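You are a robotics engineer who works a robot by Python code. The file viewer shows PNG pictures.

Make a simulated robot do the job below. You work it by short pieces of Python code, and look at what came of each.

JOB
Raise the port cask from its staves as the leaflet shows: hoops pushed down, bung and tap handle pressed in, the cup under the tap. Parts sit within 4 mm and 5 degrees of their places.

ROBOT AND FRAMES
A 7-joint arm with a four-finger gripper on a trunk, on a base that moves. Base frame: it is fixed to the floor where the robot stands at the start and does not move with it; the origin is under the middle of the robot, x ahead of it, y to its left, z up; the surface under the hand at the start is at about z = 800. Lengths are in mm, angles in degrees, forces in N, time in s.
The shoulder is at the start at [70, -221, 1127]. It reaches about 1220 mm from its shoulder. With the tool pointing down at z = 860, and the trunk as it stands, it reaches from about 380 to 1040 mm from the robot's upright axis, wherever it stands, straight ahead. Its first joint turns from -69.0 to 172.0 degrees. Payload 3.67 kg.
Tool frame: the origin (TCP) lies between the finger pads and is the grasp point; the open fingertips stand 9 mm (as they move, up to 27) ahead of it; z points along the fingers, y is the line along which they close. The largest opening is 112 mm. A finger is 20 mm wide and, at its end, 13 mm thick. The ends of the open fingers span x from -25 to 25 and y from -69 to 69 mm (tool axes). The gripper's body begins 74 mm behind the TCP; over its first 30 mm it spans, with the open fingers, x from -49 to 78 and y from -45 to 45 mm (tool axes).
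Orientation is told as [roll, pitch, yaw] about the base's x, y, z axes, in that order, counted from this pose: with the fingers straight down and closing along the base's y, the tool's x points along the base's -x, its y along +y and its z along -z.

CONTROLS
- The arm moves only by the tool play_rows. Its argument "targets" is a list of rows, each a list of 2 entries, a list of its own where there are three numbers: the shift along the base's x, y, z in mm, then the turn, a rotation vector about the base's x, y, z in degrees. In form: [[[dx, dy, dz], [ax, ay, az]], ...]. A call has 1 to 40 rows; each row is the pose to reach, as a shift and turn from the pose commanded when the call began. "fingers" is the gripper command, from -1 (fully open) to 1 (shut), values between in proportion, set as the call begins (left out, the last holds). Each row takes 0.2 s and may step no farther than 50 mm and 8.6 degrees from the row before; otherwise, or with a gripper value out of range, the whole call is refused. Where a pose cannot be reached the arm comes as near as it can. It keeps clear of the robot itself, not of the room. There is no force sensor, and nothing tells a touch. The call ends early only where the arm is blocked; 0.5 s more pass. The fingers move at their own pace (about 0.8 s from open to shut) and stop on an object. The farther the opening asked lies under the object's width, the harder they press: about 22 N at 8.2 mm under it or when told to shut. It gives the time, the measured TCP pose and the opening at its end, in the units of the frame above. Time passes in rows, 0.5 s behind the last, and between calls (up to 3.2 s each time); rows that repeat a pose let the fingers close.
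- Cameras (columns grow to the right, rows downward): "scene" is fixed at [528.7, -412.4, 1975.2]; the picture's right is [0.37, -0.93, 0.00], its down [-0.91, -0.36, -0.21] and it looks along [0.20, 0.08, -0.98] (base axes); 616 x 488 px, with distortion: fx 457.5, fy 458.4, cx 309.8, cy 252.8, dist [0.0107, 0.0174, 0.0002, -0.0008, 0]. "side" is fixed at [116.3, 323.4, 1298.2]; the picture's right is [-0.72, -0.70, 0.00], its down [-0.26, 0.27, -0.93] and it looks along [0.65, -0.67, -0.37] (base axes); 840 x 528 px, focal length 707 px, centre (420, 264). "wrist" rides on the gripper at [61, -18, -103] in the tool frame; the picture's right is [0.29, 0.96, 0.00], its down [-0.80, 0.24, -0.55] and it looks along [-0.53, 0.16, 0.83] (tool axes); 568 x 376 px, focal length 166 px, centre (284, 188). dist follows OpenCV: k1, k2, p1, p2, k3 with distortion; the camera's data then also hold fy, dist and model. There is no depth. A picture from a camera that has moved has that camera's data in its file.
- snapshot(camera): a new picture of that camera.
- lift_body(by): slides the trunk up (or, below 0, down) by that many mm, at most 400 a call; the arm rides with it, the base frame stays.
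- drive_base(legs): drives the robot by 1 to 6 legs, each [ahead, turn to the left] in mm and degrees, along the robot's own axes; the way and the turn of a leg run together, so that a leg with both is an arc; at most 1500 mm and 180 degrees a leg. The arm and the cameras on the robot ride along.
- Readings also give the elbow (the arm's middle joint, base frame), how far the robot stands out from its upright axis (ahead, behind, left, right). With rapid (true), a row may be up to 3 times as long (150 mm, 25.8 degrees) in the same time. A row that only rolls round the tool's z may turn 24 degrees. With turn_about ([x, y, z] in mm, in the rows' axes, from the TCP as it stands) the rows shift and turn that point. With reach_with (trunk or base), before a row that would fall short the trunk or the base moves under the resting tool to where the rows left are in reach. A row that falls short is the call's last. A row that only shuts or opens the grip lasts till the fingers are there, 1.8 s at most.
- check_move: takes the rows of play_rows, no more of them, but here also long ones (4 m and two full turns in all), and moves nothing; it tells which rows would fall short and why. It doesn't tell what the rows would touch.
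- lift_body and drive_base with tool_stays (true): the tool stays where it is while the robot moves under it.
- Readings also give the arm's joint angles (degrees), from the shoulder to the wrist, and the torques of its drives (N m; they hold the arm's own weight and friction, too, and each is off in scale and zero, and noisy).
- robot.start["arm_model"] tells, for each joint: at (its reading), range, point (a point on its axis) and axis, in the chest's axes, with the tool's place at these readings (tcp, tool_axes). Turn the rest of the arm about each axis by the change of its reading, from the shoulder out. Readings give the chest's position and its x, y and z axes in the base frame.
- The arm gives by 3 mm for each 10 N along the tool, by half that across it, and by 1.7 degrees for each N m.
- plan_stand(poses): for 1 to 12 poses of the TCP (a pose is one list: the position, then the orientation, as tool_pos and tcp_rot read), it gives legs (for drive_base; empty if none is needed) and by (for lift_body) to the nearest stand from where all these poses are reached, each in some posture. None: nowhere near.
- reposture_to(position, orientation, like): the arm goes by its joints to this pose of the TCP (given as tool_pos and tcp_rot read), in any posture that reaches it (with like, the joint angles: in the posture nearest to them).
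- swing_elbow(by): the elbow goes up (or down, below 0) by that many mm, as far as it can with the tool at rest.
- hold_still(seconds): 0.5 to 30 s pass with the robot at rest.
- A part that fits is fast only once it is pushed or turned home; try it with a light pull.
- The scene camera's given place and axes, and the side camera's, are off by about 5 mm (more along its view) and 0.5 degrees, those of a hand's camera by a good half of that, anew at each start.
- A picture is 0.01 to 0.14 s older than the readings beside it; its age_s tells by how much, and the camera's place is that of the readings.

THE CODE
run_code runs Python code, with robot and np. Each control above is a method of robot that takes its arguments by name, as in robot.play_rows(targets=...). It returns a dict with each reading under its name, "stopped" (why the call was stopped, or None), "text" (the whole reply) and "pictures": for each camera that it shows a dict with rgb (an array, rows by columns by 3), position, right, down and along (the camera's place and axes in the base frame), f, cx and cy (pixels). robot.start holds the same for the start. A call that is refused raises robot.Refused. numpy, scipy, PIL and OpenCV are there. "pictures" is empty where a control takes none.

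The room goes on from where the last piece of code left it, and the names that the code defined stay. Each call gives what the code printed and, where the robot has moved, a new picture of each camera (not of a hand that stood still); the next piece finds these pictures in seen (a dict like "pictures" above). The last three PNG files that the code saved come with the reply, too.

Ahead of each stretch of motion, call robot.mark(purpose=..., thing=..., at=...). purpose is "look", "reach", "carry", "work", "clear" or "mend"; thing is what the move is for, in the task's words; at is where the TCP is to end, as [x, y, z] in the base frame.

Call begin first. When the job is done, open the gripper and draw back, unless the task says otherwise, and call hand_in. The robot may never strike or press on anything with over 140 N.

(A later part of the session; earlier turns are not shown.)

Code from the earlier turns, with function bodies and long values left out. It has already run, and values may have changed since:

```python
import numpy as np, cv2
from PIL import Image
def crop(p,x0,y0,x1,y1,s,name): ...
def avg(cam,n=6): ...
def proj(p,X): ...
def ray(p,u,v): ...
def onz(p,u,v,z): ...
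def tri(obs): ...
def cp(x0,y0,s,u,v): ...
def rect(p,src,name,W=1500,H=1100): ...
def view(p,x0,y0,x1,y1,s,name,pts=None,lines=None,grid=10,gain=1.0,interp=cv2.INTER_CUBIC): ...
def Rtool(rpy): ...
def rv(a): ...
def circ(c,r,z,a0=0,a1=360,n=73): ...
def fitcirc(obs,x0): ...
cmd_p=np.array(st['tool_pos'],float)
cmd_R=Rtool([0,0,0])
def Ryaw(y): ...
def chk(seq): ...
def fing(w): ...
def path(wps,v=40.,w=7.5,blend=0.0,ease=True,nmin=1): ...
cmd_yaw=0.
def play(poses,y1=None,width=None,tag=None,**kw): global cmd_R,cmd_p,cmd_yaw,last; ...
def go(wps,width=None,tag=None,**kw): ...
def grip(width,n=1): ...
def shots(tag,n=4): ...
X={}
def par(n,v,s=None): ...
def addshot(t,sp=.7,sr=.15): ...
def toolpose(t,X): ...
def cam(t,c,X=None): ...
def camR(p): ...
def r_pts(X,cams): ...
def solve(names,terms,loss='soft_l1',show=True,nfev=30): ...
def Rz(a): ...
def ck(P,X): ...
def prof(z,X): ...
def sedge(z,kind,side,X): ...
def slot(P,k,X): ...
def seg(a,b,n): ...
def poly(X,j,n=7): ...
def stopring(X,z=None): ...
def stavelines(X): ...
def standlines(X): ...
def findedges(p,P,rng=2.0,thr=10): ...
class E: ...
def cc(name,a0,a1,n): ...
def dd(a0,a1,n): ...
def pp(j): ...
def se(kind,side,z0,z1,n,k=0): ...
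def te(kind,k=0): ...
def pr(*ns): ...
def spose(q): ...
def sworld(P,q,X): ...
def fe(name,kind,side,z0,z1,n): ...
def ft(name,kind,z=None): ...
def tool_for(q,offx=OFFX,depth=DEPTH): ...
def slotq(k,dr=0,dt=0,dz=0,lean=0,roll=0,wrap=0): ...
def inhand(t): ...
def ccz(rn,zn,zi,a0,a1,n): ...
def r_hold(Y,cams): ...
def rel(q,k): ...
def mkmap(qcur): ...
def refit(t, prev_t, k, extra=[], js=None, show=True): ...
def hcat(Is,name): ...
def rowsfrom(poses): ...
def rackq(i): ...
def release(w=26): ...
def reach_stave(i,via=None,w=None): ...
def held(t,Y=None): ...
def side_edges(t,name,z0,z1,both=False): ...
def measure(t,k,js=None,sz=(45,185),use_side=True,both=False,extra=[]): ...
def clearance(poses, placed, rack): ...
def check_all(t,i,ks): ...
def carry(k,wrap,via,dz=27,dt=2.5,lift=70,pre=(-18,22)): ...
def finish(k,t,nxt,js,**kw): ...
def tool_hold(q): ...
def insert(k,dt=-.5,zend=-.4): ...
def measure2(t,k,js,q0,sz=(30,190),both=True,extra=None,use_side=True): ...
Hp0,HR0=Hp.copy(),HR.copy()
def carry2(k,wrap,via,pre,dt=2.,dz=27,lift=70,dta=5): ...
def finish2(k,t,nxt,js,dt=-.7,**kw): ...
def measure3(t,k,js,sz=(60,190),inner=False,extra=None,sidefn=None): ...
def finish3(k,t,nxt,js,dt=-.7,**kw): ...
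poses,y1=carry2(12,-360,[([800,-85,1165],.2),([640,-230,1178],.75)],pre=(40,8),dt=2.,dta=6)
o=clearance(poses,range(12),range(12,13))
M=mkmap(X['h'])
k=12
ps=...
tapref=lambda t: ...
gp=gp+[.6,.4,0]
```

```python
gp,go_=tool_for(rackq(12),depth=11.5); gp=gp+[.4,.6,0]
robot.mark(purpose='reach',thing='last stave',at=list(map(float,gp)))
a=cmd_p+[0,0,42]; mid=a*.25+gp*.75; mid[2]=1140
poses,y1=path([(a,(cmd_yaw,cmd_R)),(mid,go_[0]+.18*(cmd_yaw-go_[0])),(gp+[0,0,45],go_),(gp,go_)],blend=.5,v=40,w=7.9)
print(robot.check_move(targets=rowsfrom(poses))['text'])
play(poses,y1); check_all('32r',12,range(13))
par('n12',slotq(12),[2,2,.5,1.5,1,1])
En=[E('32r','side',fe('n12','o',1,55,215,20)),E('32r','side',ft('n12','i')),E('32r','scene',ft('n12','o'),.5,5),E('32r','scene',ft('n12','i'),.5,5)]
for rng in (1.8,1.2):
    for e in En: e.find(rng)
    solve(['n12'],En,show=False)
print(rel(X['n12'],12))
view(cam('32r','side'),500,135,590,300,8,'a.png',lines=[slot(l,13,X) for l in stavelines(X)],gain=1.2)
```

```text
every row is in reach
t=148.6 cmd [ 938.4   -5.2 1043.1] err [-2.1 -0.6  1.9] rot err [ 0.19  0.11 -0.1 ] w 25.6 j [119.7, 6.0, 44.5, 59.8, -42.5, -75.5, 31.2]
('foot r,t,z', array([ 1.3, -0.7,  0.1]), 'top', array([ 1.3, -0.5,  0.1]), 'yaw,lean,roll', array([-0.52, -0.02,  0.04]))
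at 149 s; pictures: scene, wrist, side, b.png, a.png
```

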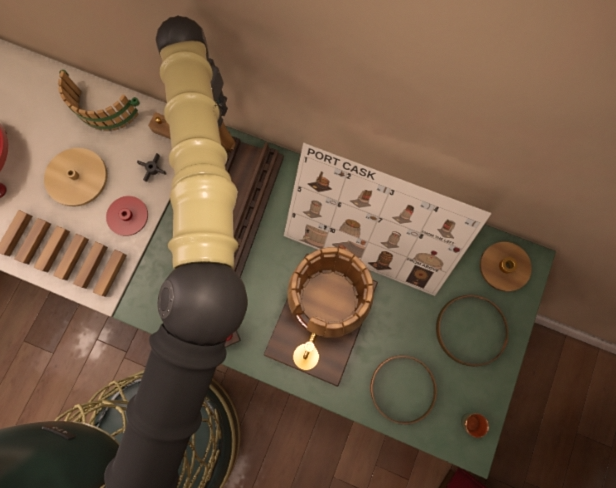

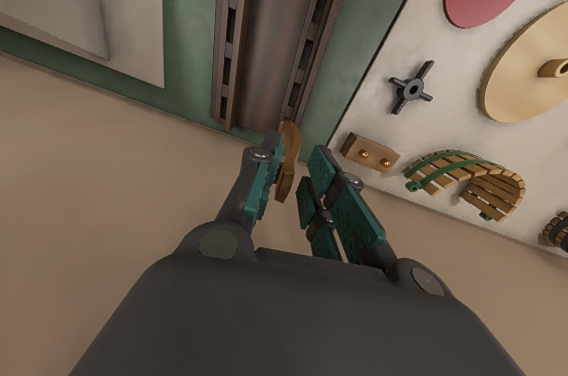

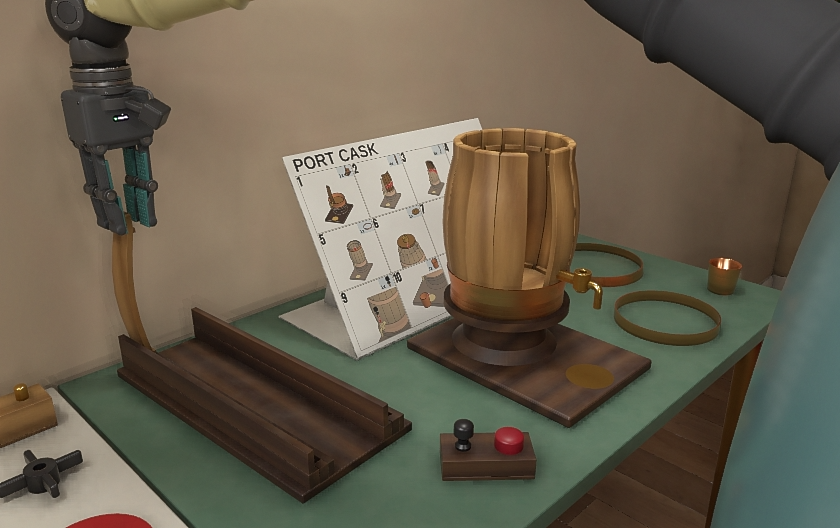

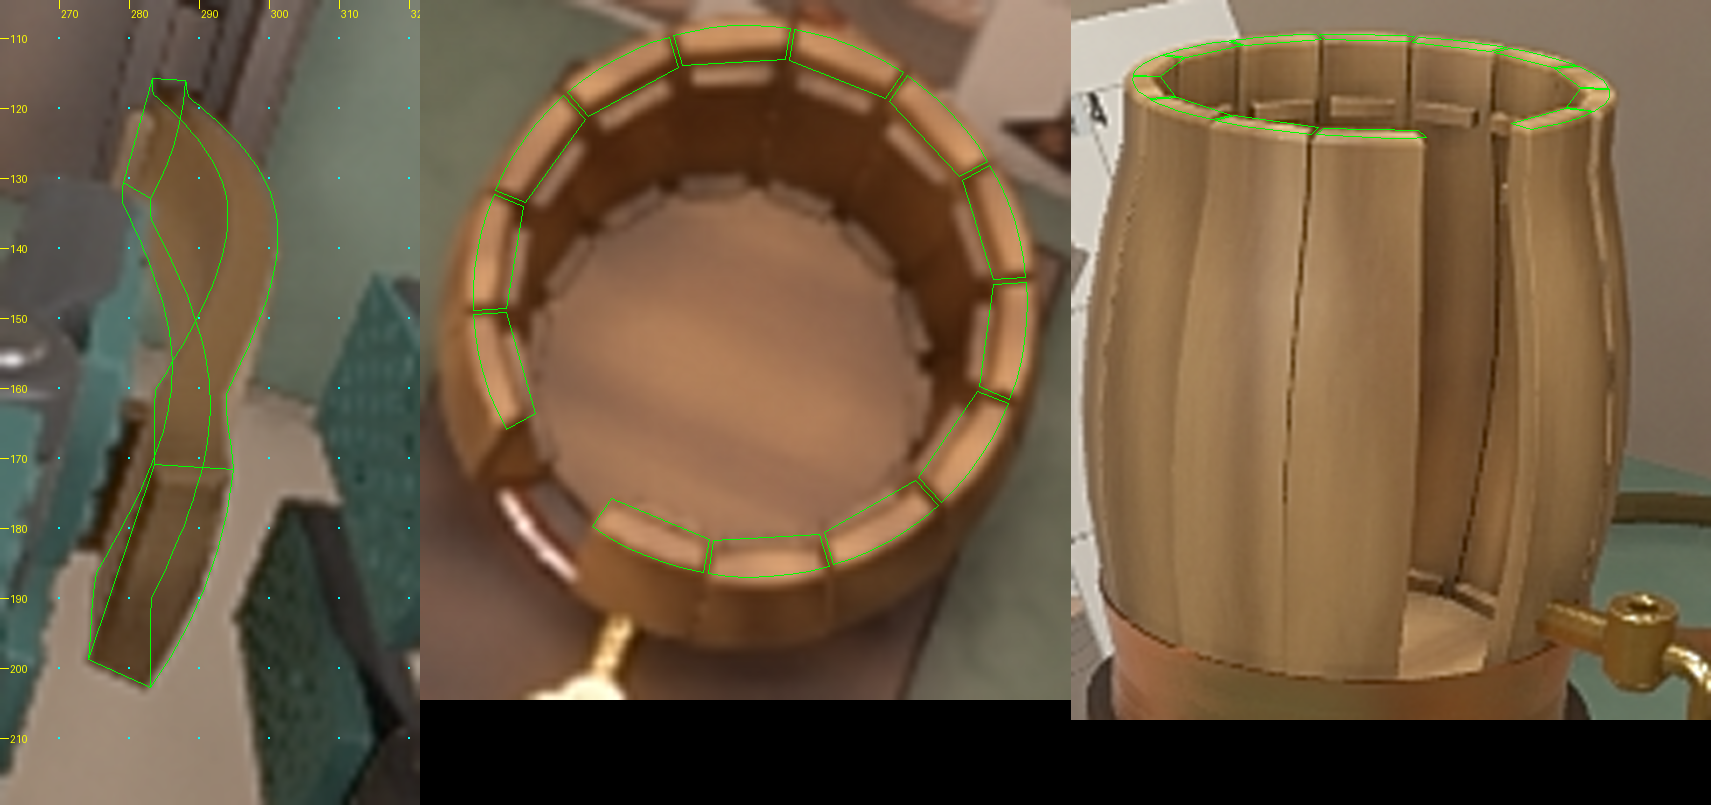

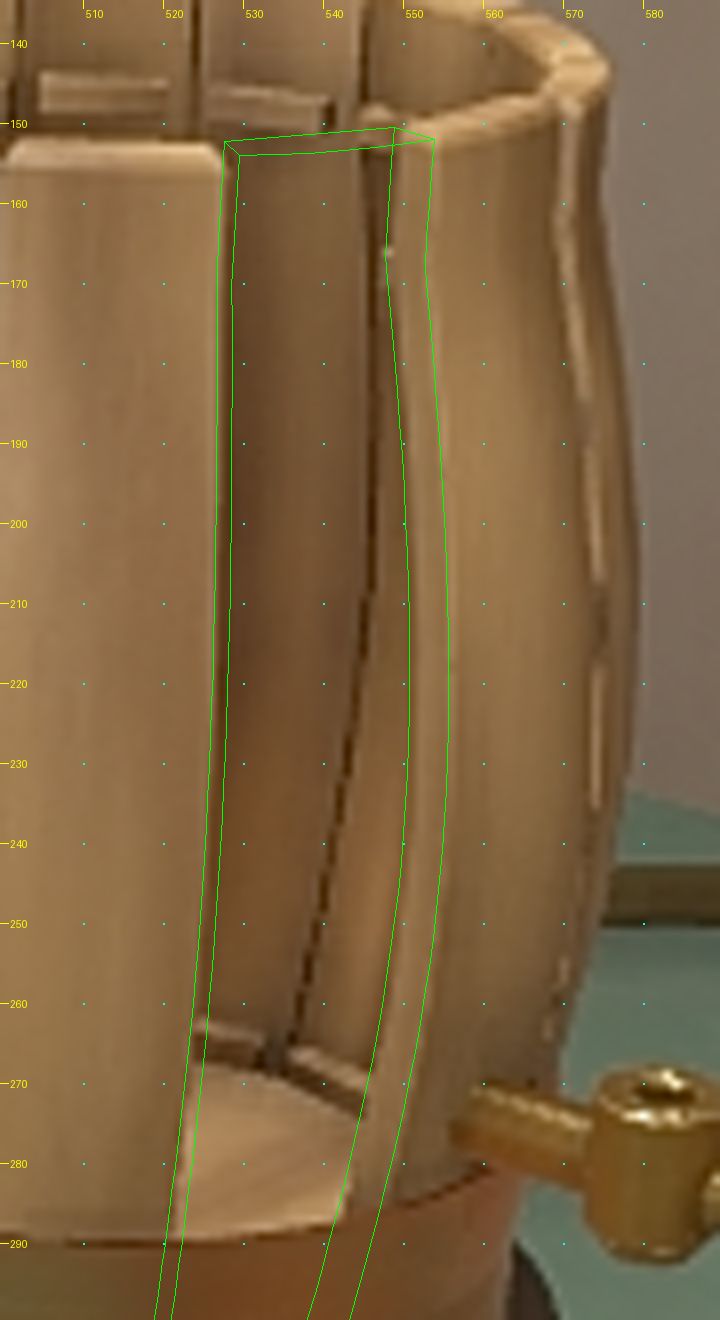

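```python
grip(0)
Hp=np.array([-13.8,-.2,13.7]); k=13
H=lambda *a:tool_hold(slotq(13,*a,wrap=-360))
robot.mark(purpose='carry',thing='last stave',at=list(map(float,H(0,0,13)[0])))
a0=H(70,-12,64); y0,y1=cmd_yaw,a0[1][0]
poses,_=path([(cmd_p+[0,0,70],(cmd_yaw,cmd_R)),([820,-70,1165],y0+.2*(y1-y0)),([590,-230,1178],y0+.8*(y1-y0)),a0],blend=.5,v=40,w=7.9,ease=False)
poses=[(cmd_p+[0,0,14],cmd_R.copy())]+poses+[(s[0],s[1][1]) for s in (H(42,-4,62),H(25,-1,60),H(18,-.3,59))]
print(robot.check_move(targets=rowsfrom(poses))['text'])
o=clearance(poses,range(13),[]); assert o.min()>3
play(poses,y1)
shots('33')
measure3('33',13,[],extra=lambda:[E('33','wrist',dd(100,300,14))],sidefn=lambda:[E('33','side',fe('h','o',1,15,195,18),.4,6),E('33','side',fe('h','i',-1,15,195,18),.4,6),E('33','side',ft('h','o',0),.4,8)])
view(cam('33','wrist'),190,20,350,200,8,'b.png',lines=[slot(stopring(X),k,X) for k in (0,12)]+[slot(l,0,X) for l in stavelines(X)[:4]],gain=1.2,grid=20)
```

```text
t=149.1 cmd [ 938.4   -5.2 1043.1] err [-1.8 -1.   1.7] rot err [ 0.19  0.11 -0.1 ] w 10.5 j [119.7, 6.1, 44.5, 59.7, -42.5, -75.5, 31.1]
every row is in reach
staves [212 196 181 167 153 140 127 116 106  98  89  82  71  62  55  49  47  48  35  21  13   6   5   4] 
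rim [217 201 186 172 158 145 133 122 112 104  96  89  78  69  62  57  54  55  41  29  22  16  14  14] rack min 999.0 leaflet min 135.0
t=153.7 cmd [ 570.2 -373.7 1175.6] err [-1.8 -0.6 -0.5] rot err [0.16 0.09 0.1 ] w 10.5 j [153.3, 64.9, 47.6, 116.8, -61.4, -95.3, -20.3]
T [-0.28 -0.22 -0.    0.   -0.04 -0.01] rms 0.63 in hand [-13.7   -0.29  13.69]
('foot r,t,z', array([18. ,  0.3, 58.2]), 'top', array([17.9,  1. , 58.2]), 'yaw,lean,roll', array([-0.01, -0.01,  0.19]))
at 154 s; pictures: scene, wrist, side, a.png, b.png
```

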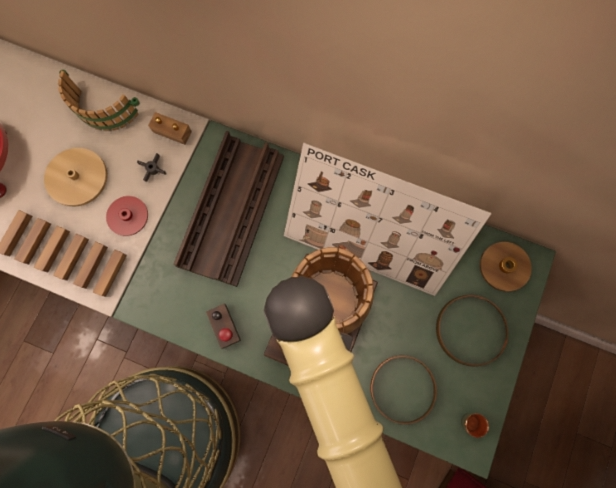

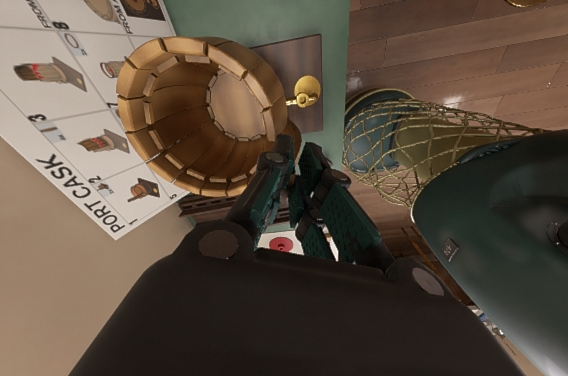

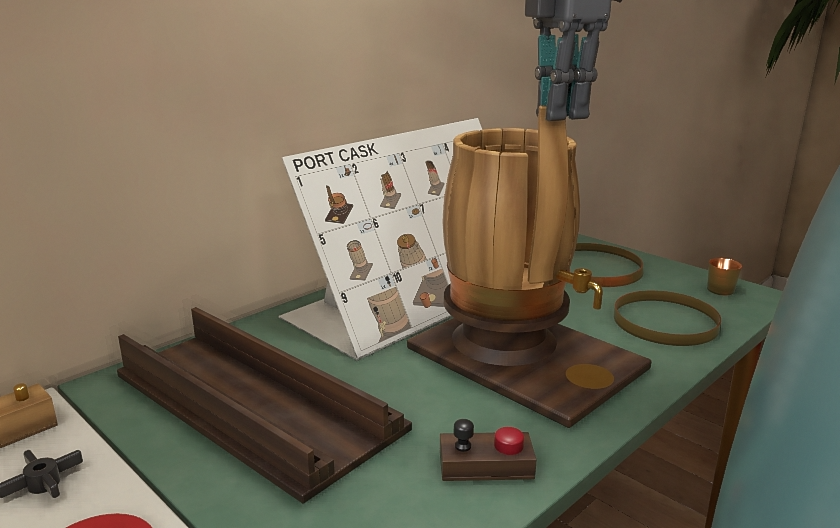

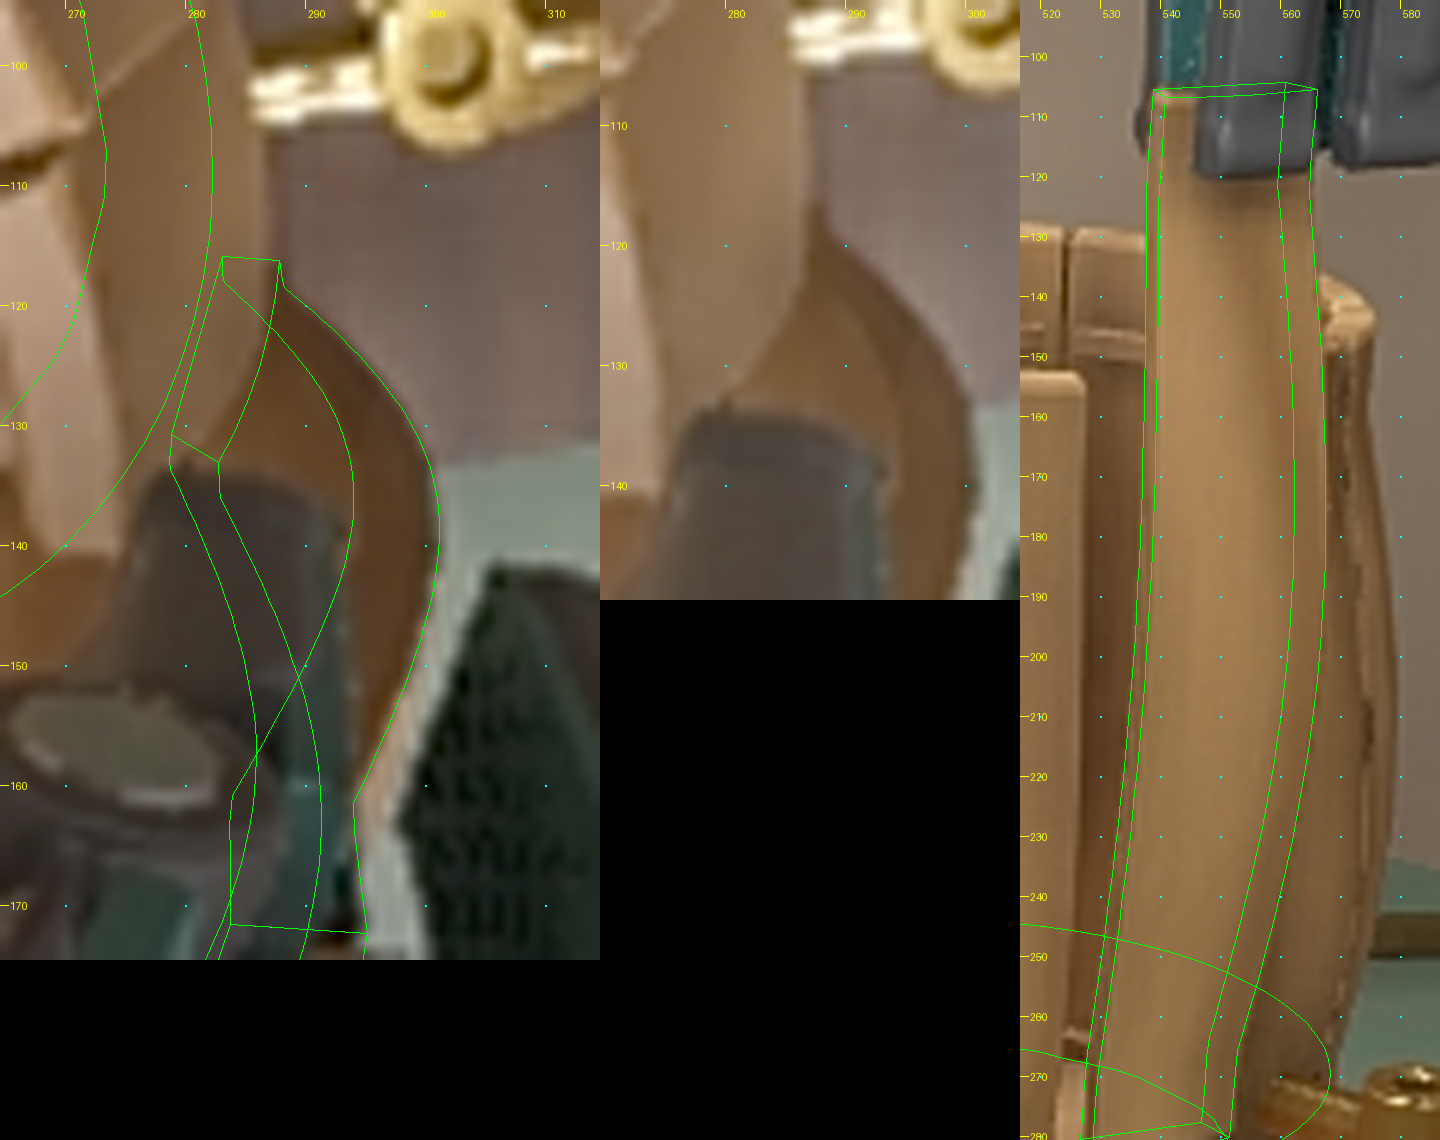

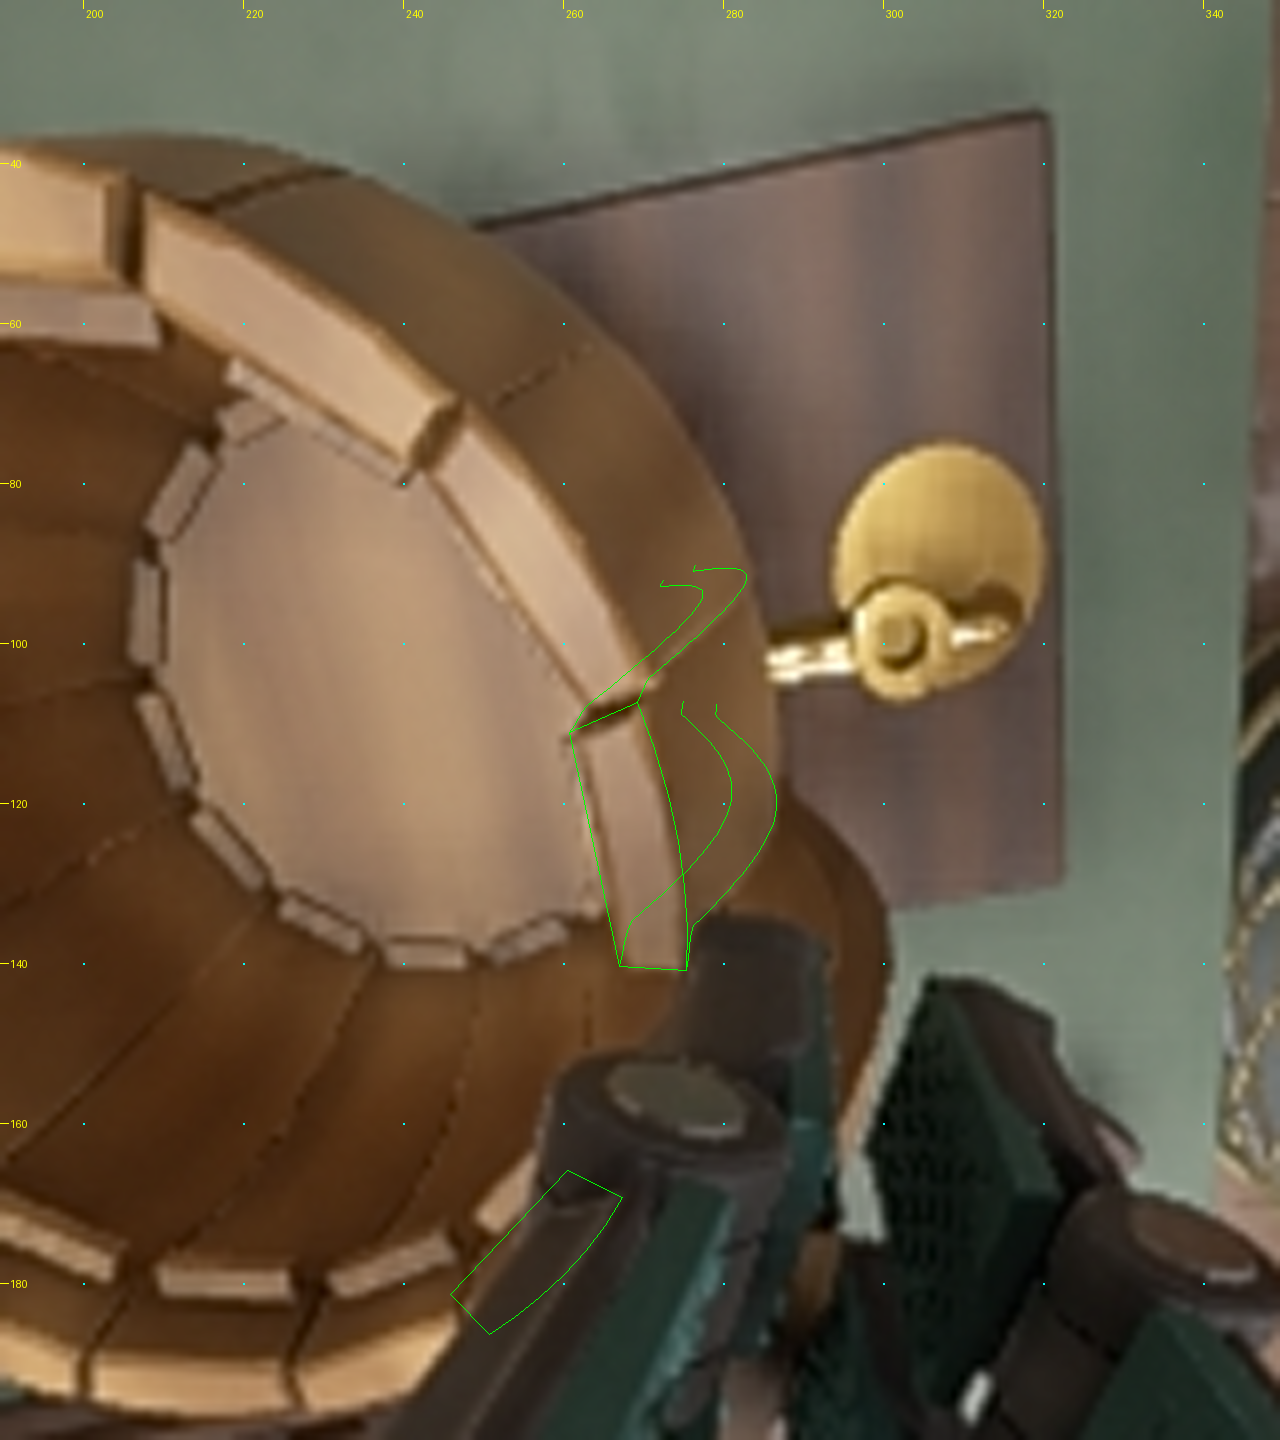

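```python
M=mkmap(X['h']); k=13
ps=[M(slotq(k,a,-.2,b,.3)) for a,b in ((9,57.5),(3,56),(1.6,53),(1.4,44),(1.2,33),(1.0,24),(.8,17),(.6,13))]
play([(a,b[1]) for a,b in ps],ps[-1][1][0])
shots('34')
measure3('34',13,[],extra=lambda:[E('34','wrist',dd(100,300,14))],sidefn=lambda:[E('34','side',fe('h','o',-1,60,195,18),.6,6)])
view(cam('34','side'),490,110,600,310,7,'b.png',gain=1.2,grid=20)
```

```text
t=155.6 cmd [ 585.2 -379.7 1130.4] err [-1.6 -0.7  1.2] rot err [-0.25 -0.04  0.09] w 10.5 j [150.0, 65.4, 46.3, 117.4, -65.2, -92.0, -20.8]
T [ 0.2   0.02 -0.11 -0.   -0.02  0.  ] rms 0.71 in hand [-14.02  -0.28  13.71]
('foot r,t,z', array([-3.9,  2.3, 14.3]), 'top', array([ 0.7, -1.3, 14.2]), 'yaw,lean,roll', array([ 0.29,  1.2 , -0.93]))
at 156 s; pictures: scene, wrist, side, a.png, b.png
```

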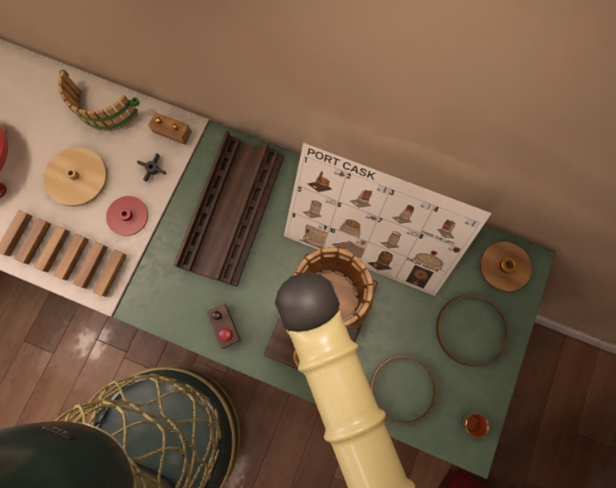

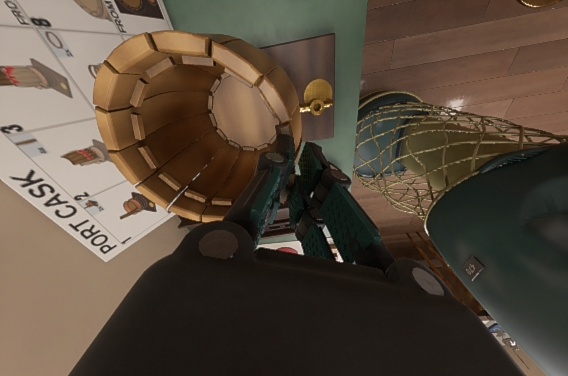

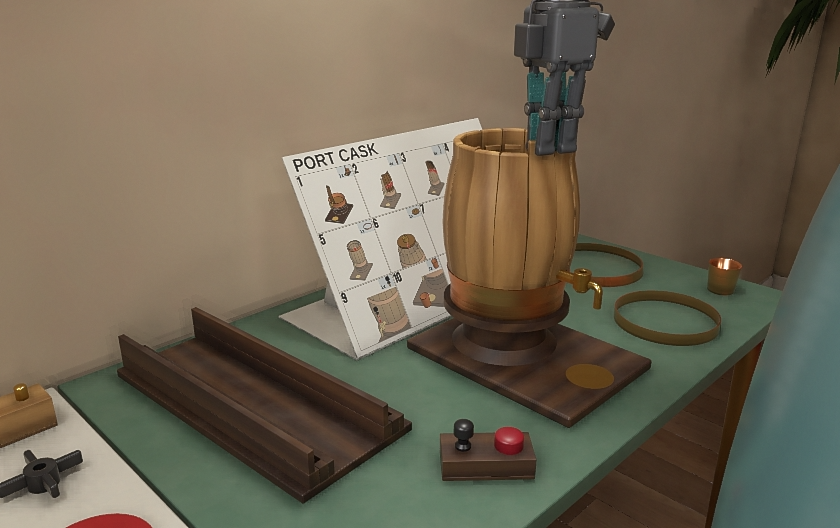

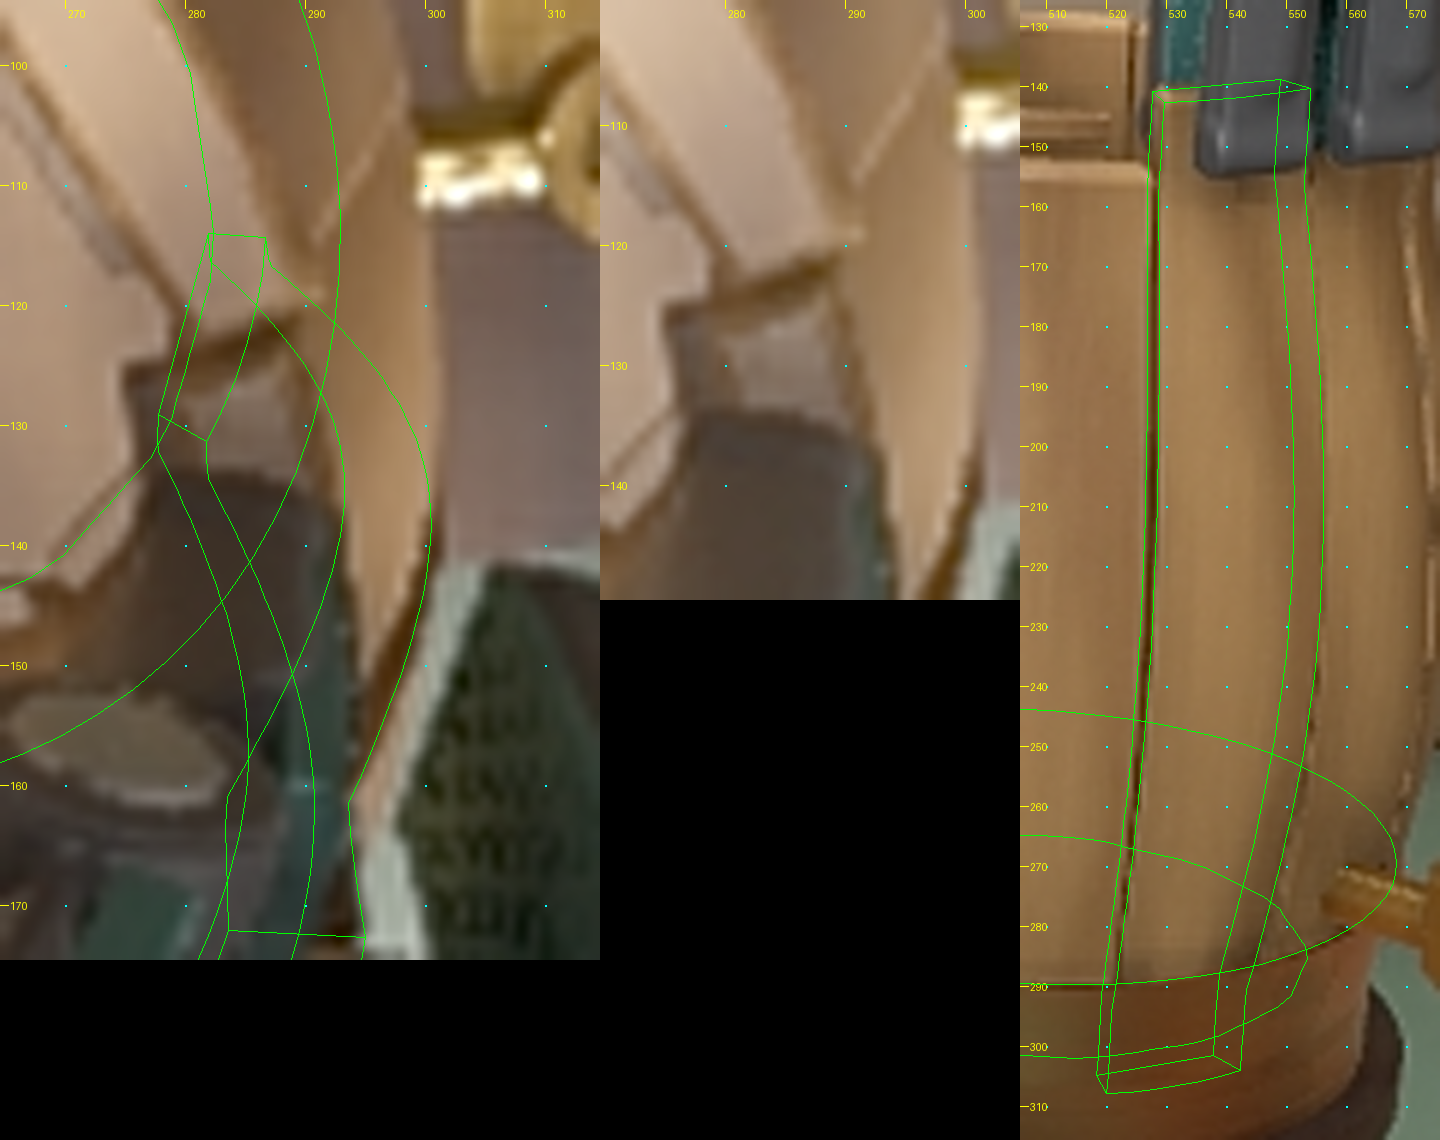

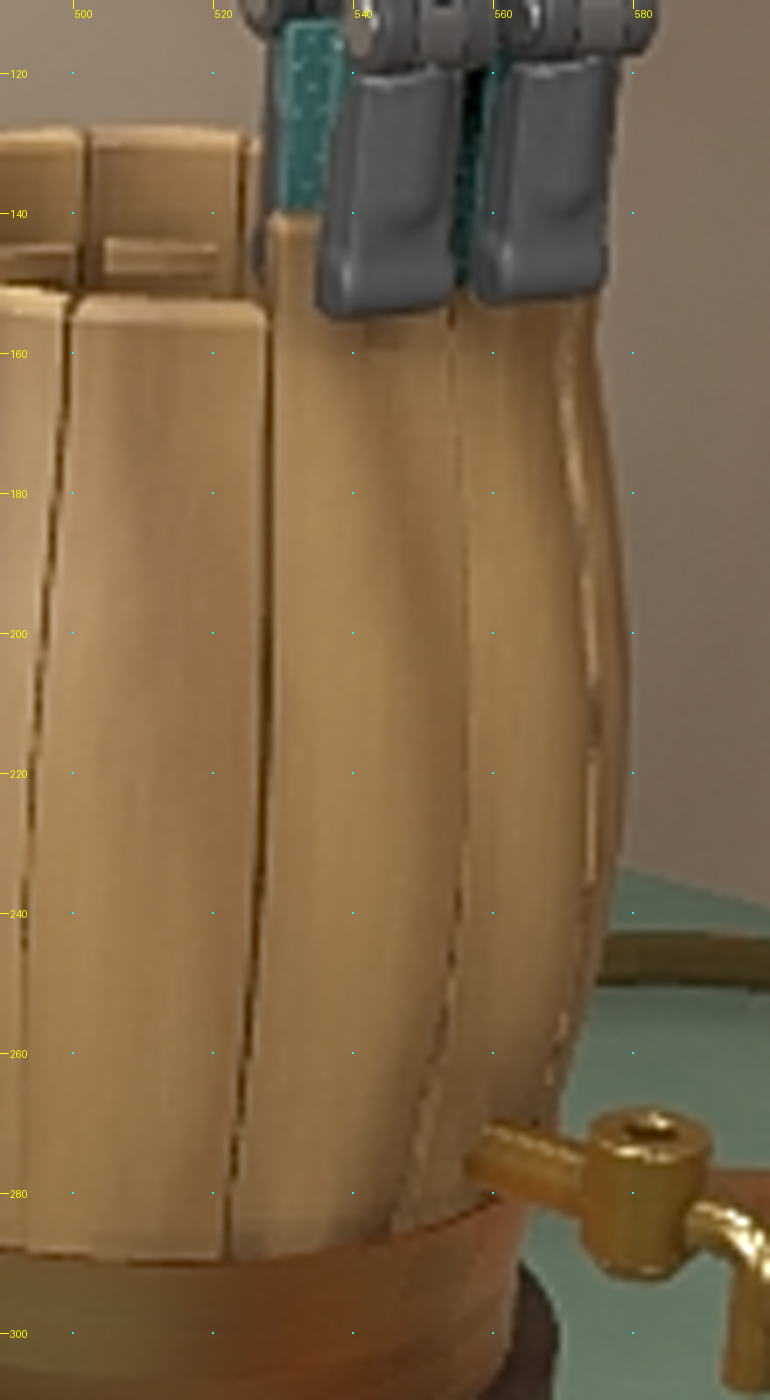

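```python
robot.mark(purpose='clear',thing='last stave',at=list(map(float,cmd_p)))
grip(20); shots('35')
view(cam('35','side'),440,110,600,310,7,'b.png',gain=1.2,grid=20,lines=[slot(stopring(X),k,X) for k in (13,)])
```

```text
t=156.3 cmd [ 585.2 -379.7 1130.4] err [-2.  -0.1  1.8] rot err [-0.34  0.01  0.09] w 19.5 j [150.0, 65.3, 46.2, 117.5, -65.3, -92.1, -20.7]
at 156 s; pictures: scene, wrist, side, b.png
```

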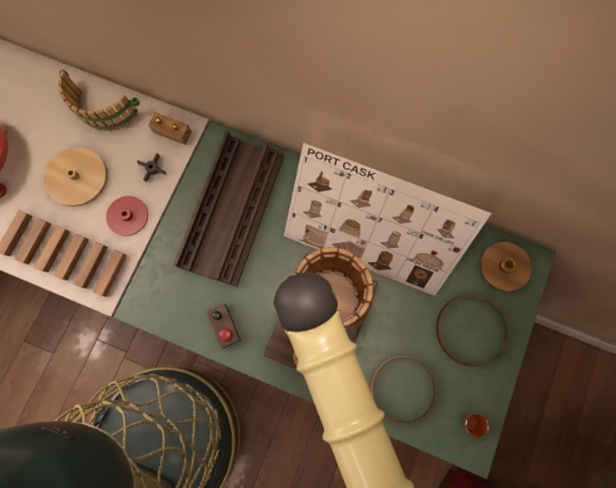

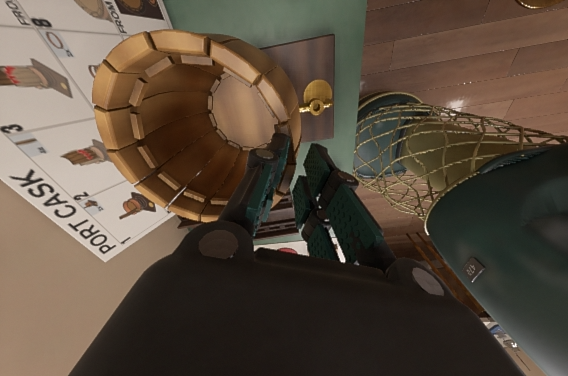

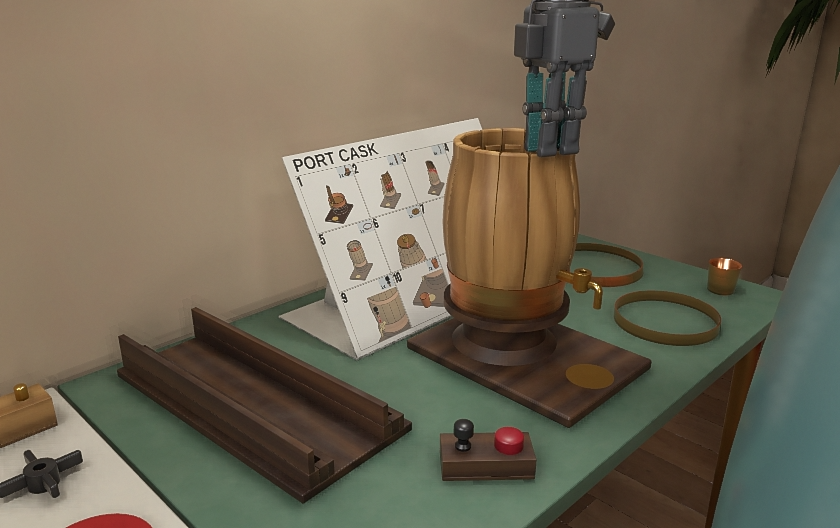

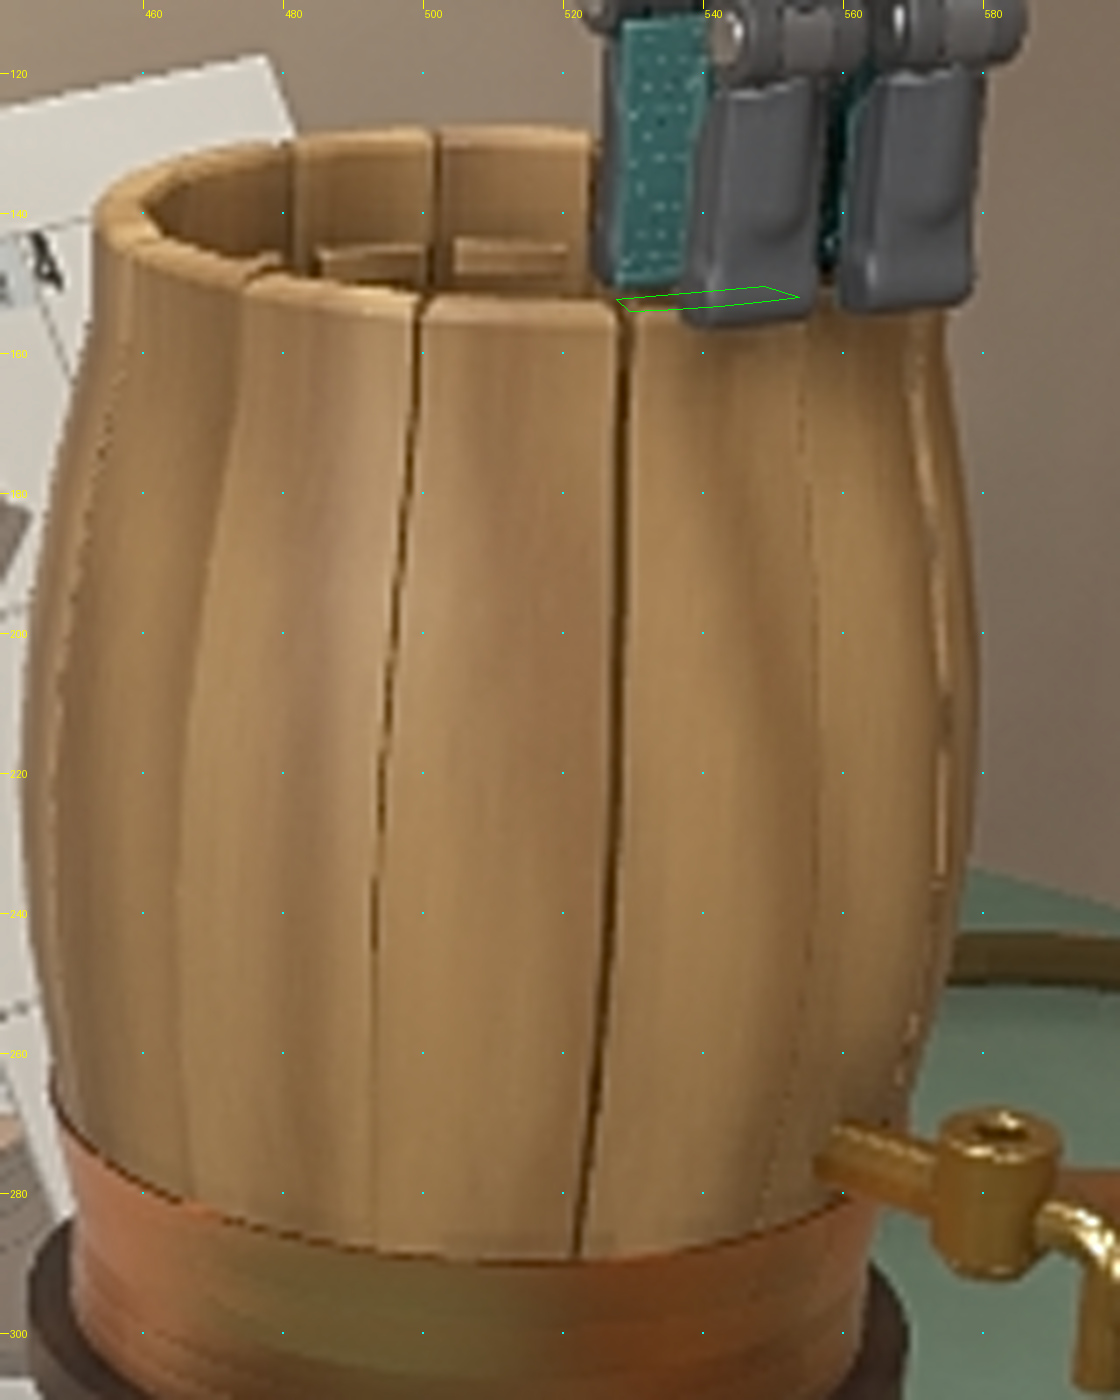

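```python
a,b,c_=X['lTL'],X['lTR'],X['lBL']
def leaf(t,u0,v0,u1,v1,W=500):
    c=cam(t,'wrist'); Hh=int(W*(v1-v0)*299/((u1-u0)*417))
    uu,vv=np.meshgrid(np.linspace(u0,u1,W),np.linspace(v0,v1,Hh))
    P=a+uu[...,None]*(b-a)+vv[...,None]*(c_-a); q=proj(c,P.reshape(-1,3)).reshape(Hh,W,2).astype(np.float32)
    return Image.fromarray(cv2.remap(c['rgb'],q[...,0],q[...,1],cv2.INTER_LANCZOS4))
hcat([leaf(t,0,.38,.52,1,750) for t in ('10','7')],'a.png')
hcat([leaf(t,.25,.38,1,1,850) for t in ('17','15')],'b.png')
hcat([leaf(t,.25,.38,1,1,850) for t in ('13','12')],'c.png')
```

```text
at 156 s; pictures: a.png, b.png, c.png
```

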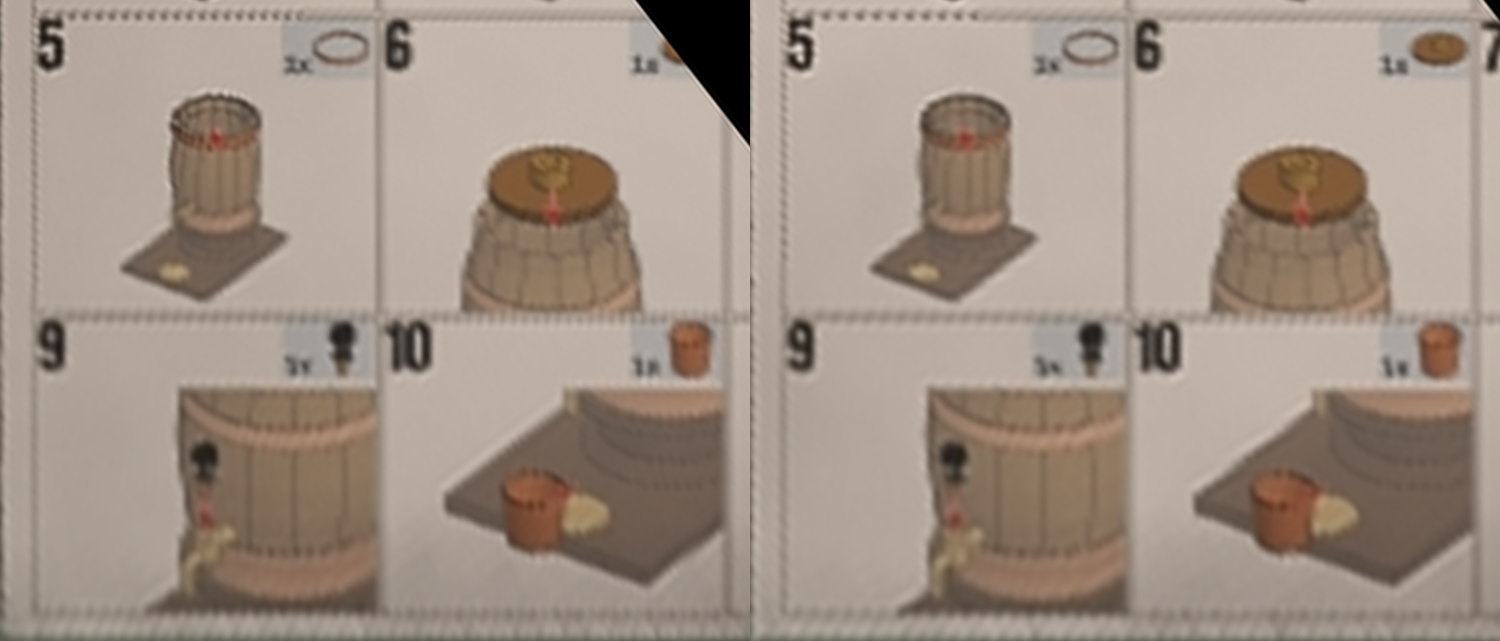

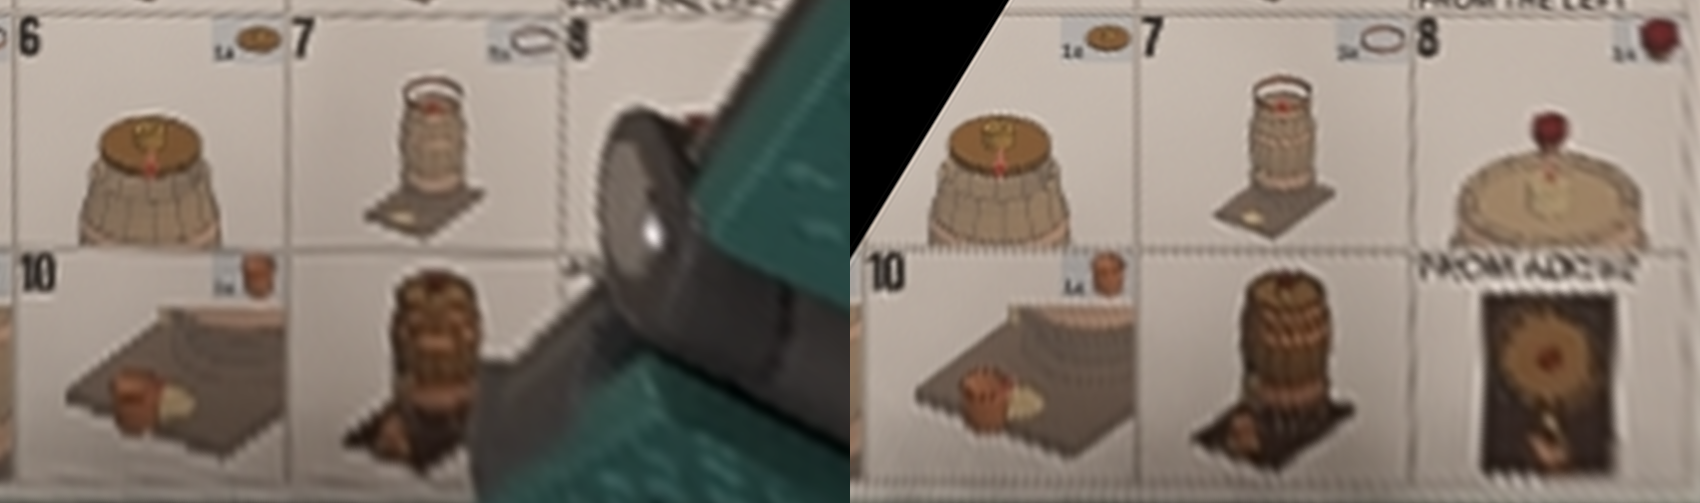

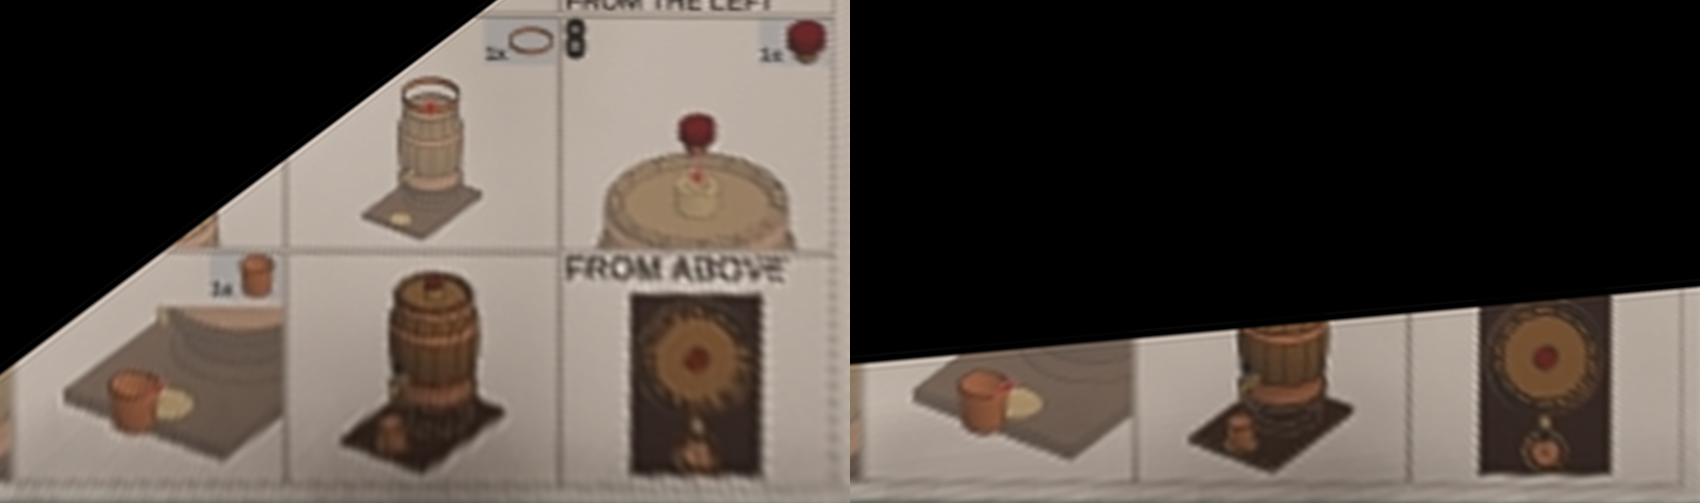

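```python
par('hb',[727,-764,87,88.5,2.5,15]); par('ht',[530,-650,78,80,2.5,15]); par('zt',[803.5],[1.5])
def hc(name,top,outer,a0=0,a1=360,n=73):
    def f(X):
        x,y,rt,rb,th,h=X[name]; return circ([x,y],(rt if top else rb)+(th if outer else 0),X['zt'][0]+(h if top else 0),a0,a1,n)
    return f
Lh=lambda: [hc(n,t_,o_)(X) for n in ('hb','ht') for t_ in (0,1) for o_ in (0,1)]
view(cam('9','wrist'),325,0,480,165,9,'a.png',lines=Lh())
view(cam('12','wrist'),350,0,500,140,10,'b.png',lines=Lh())
view(cam('0','side'),560,230,740,360,8,'c.png',lines=Lh())
```

```text
at 156 s; pictures: a.png, b.png, c.png
```

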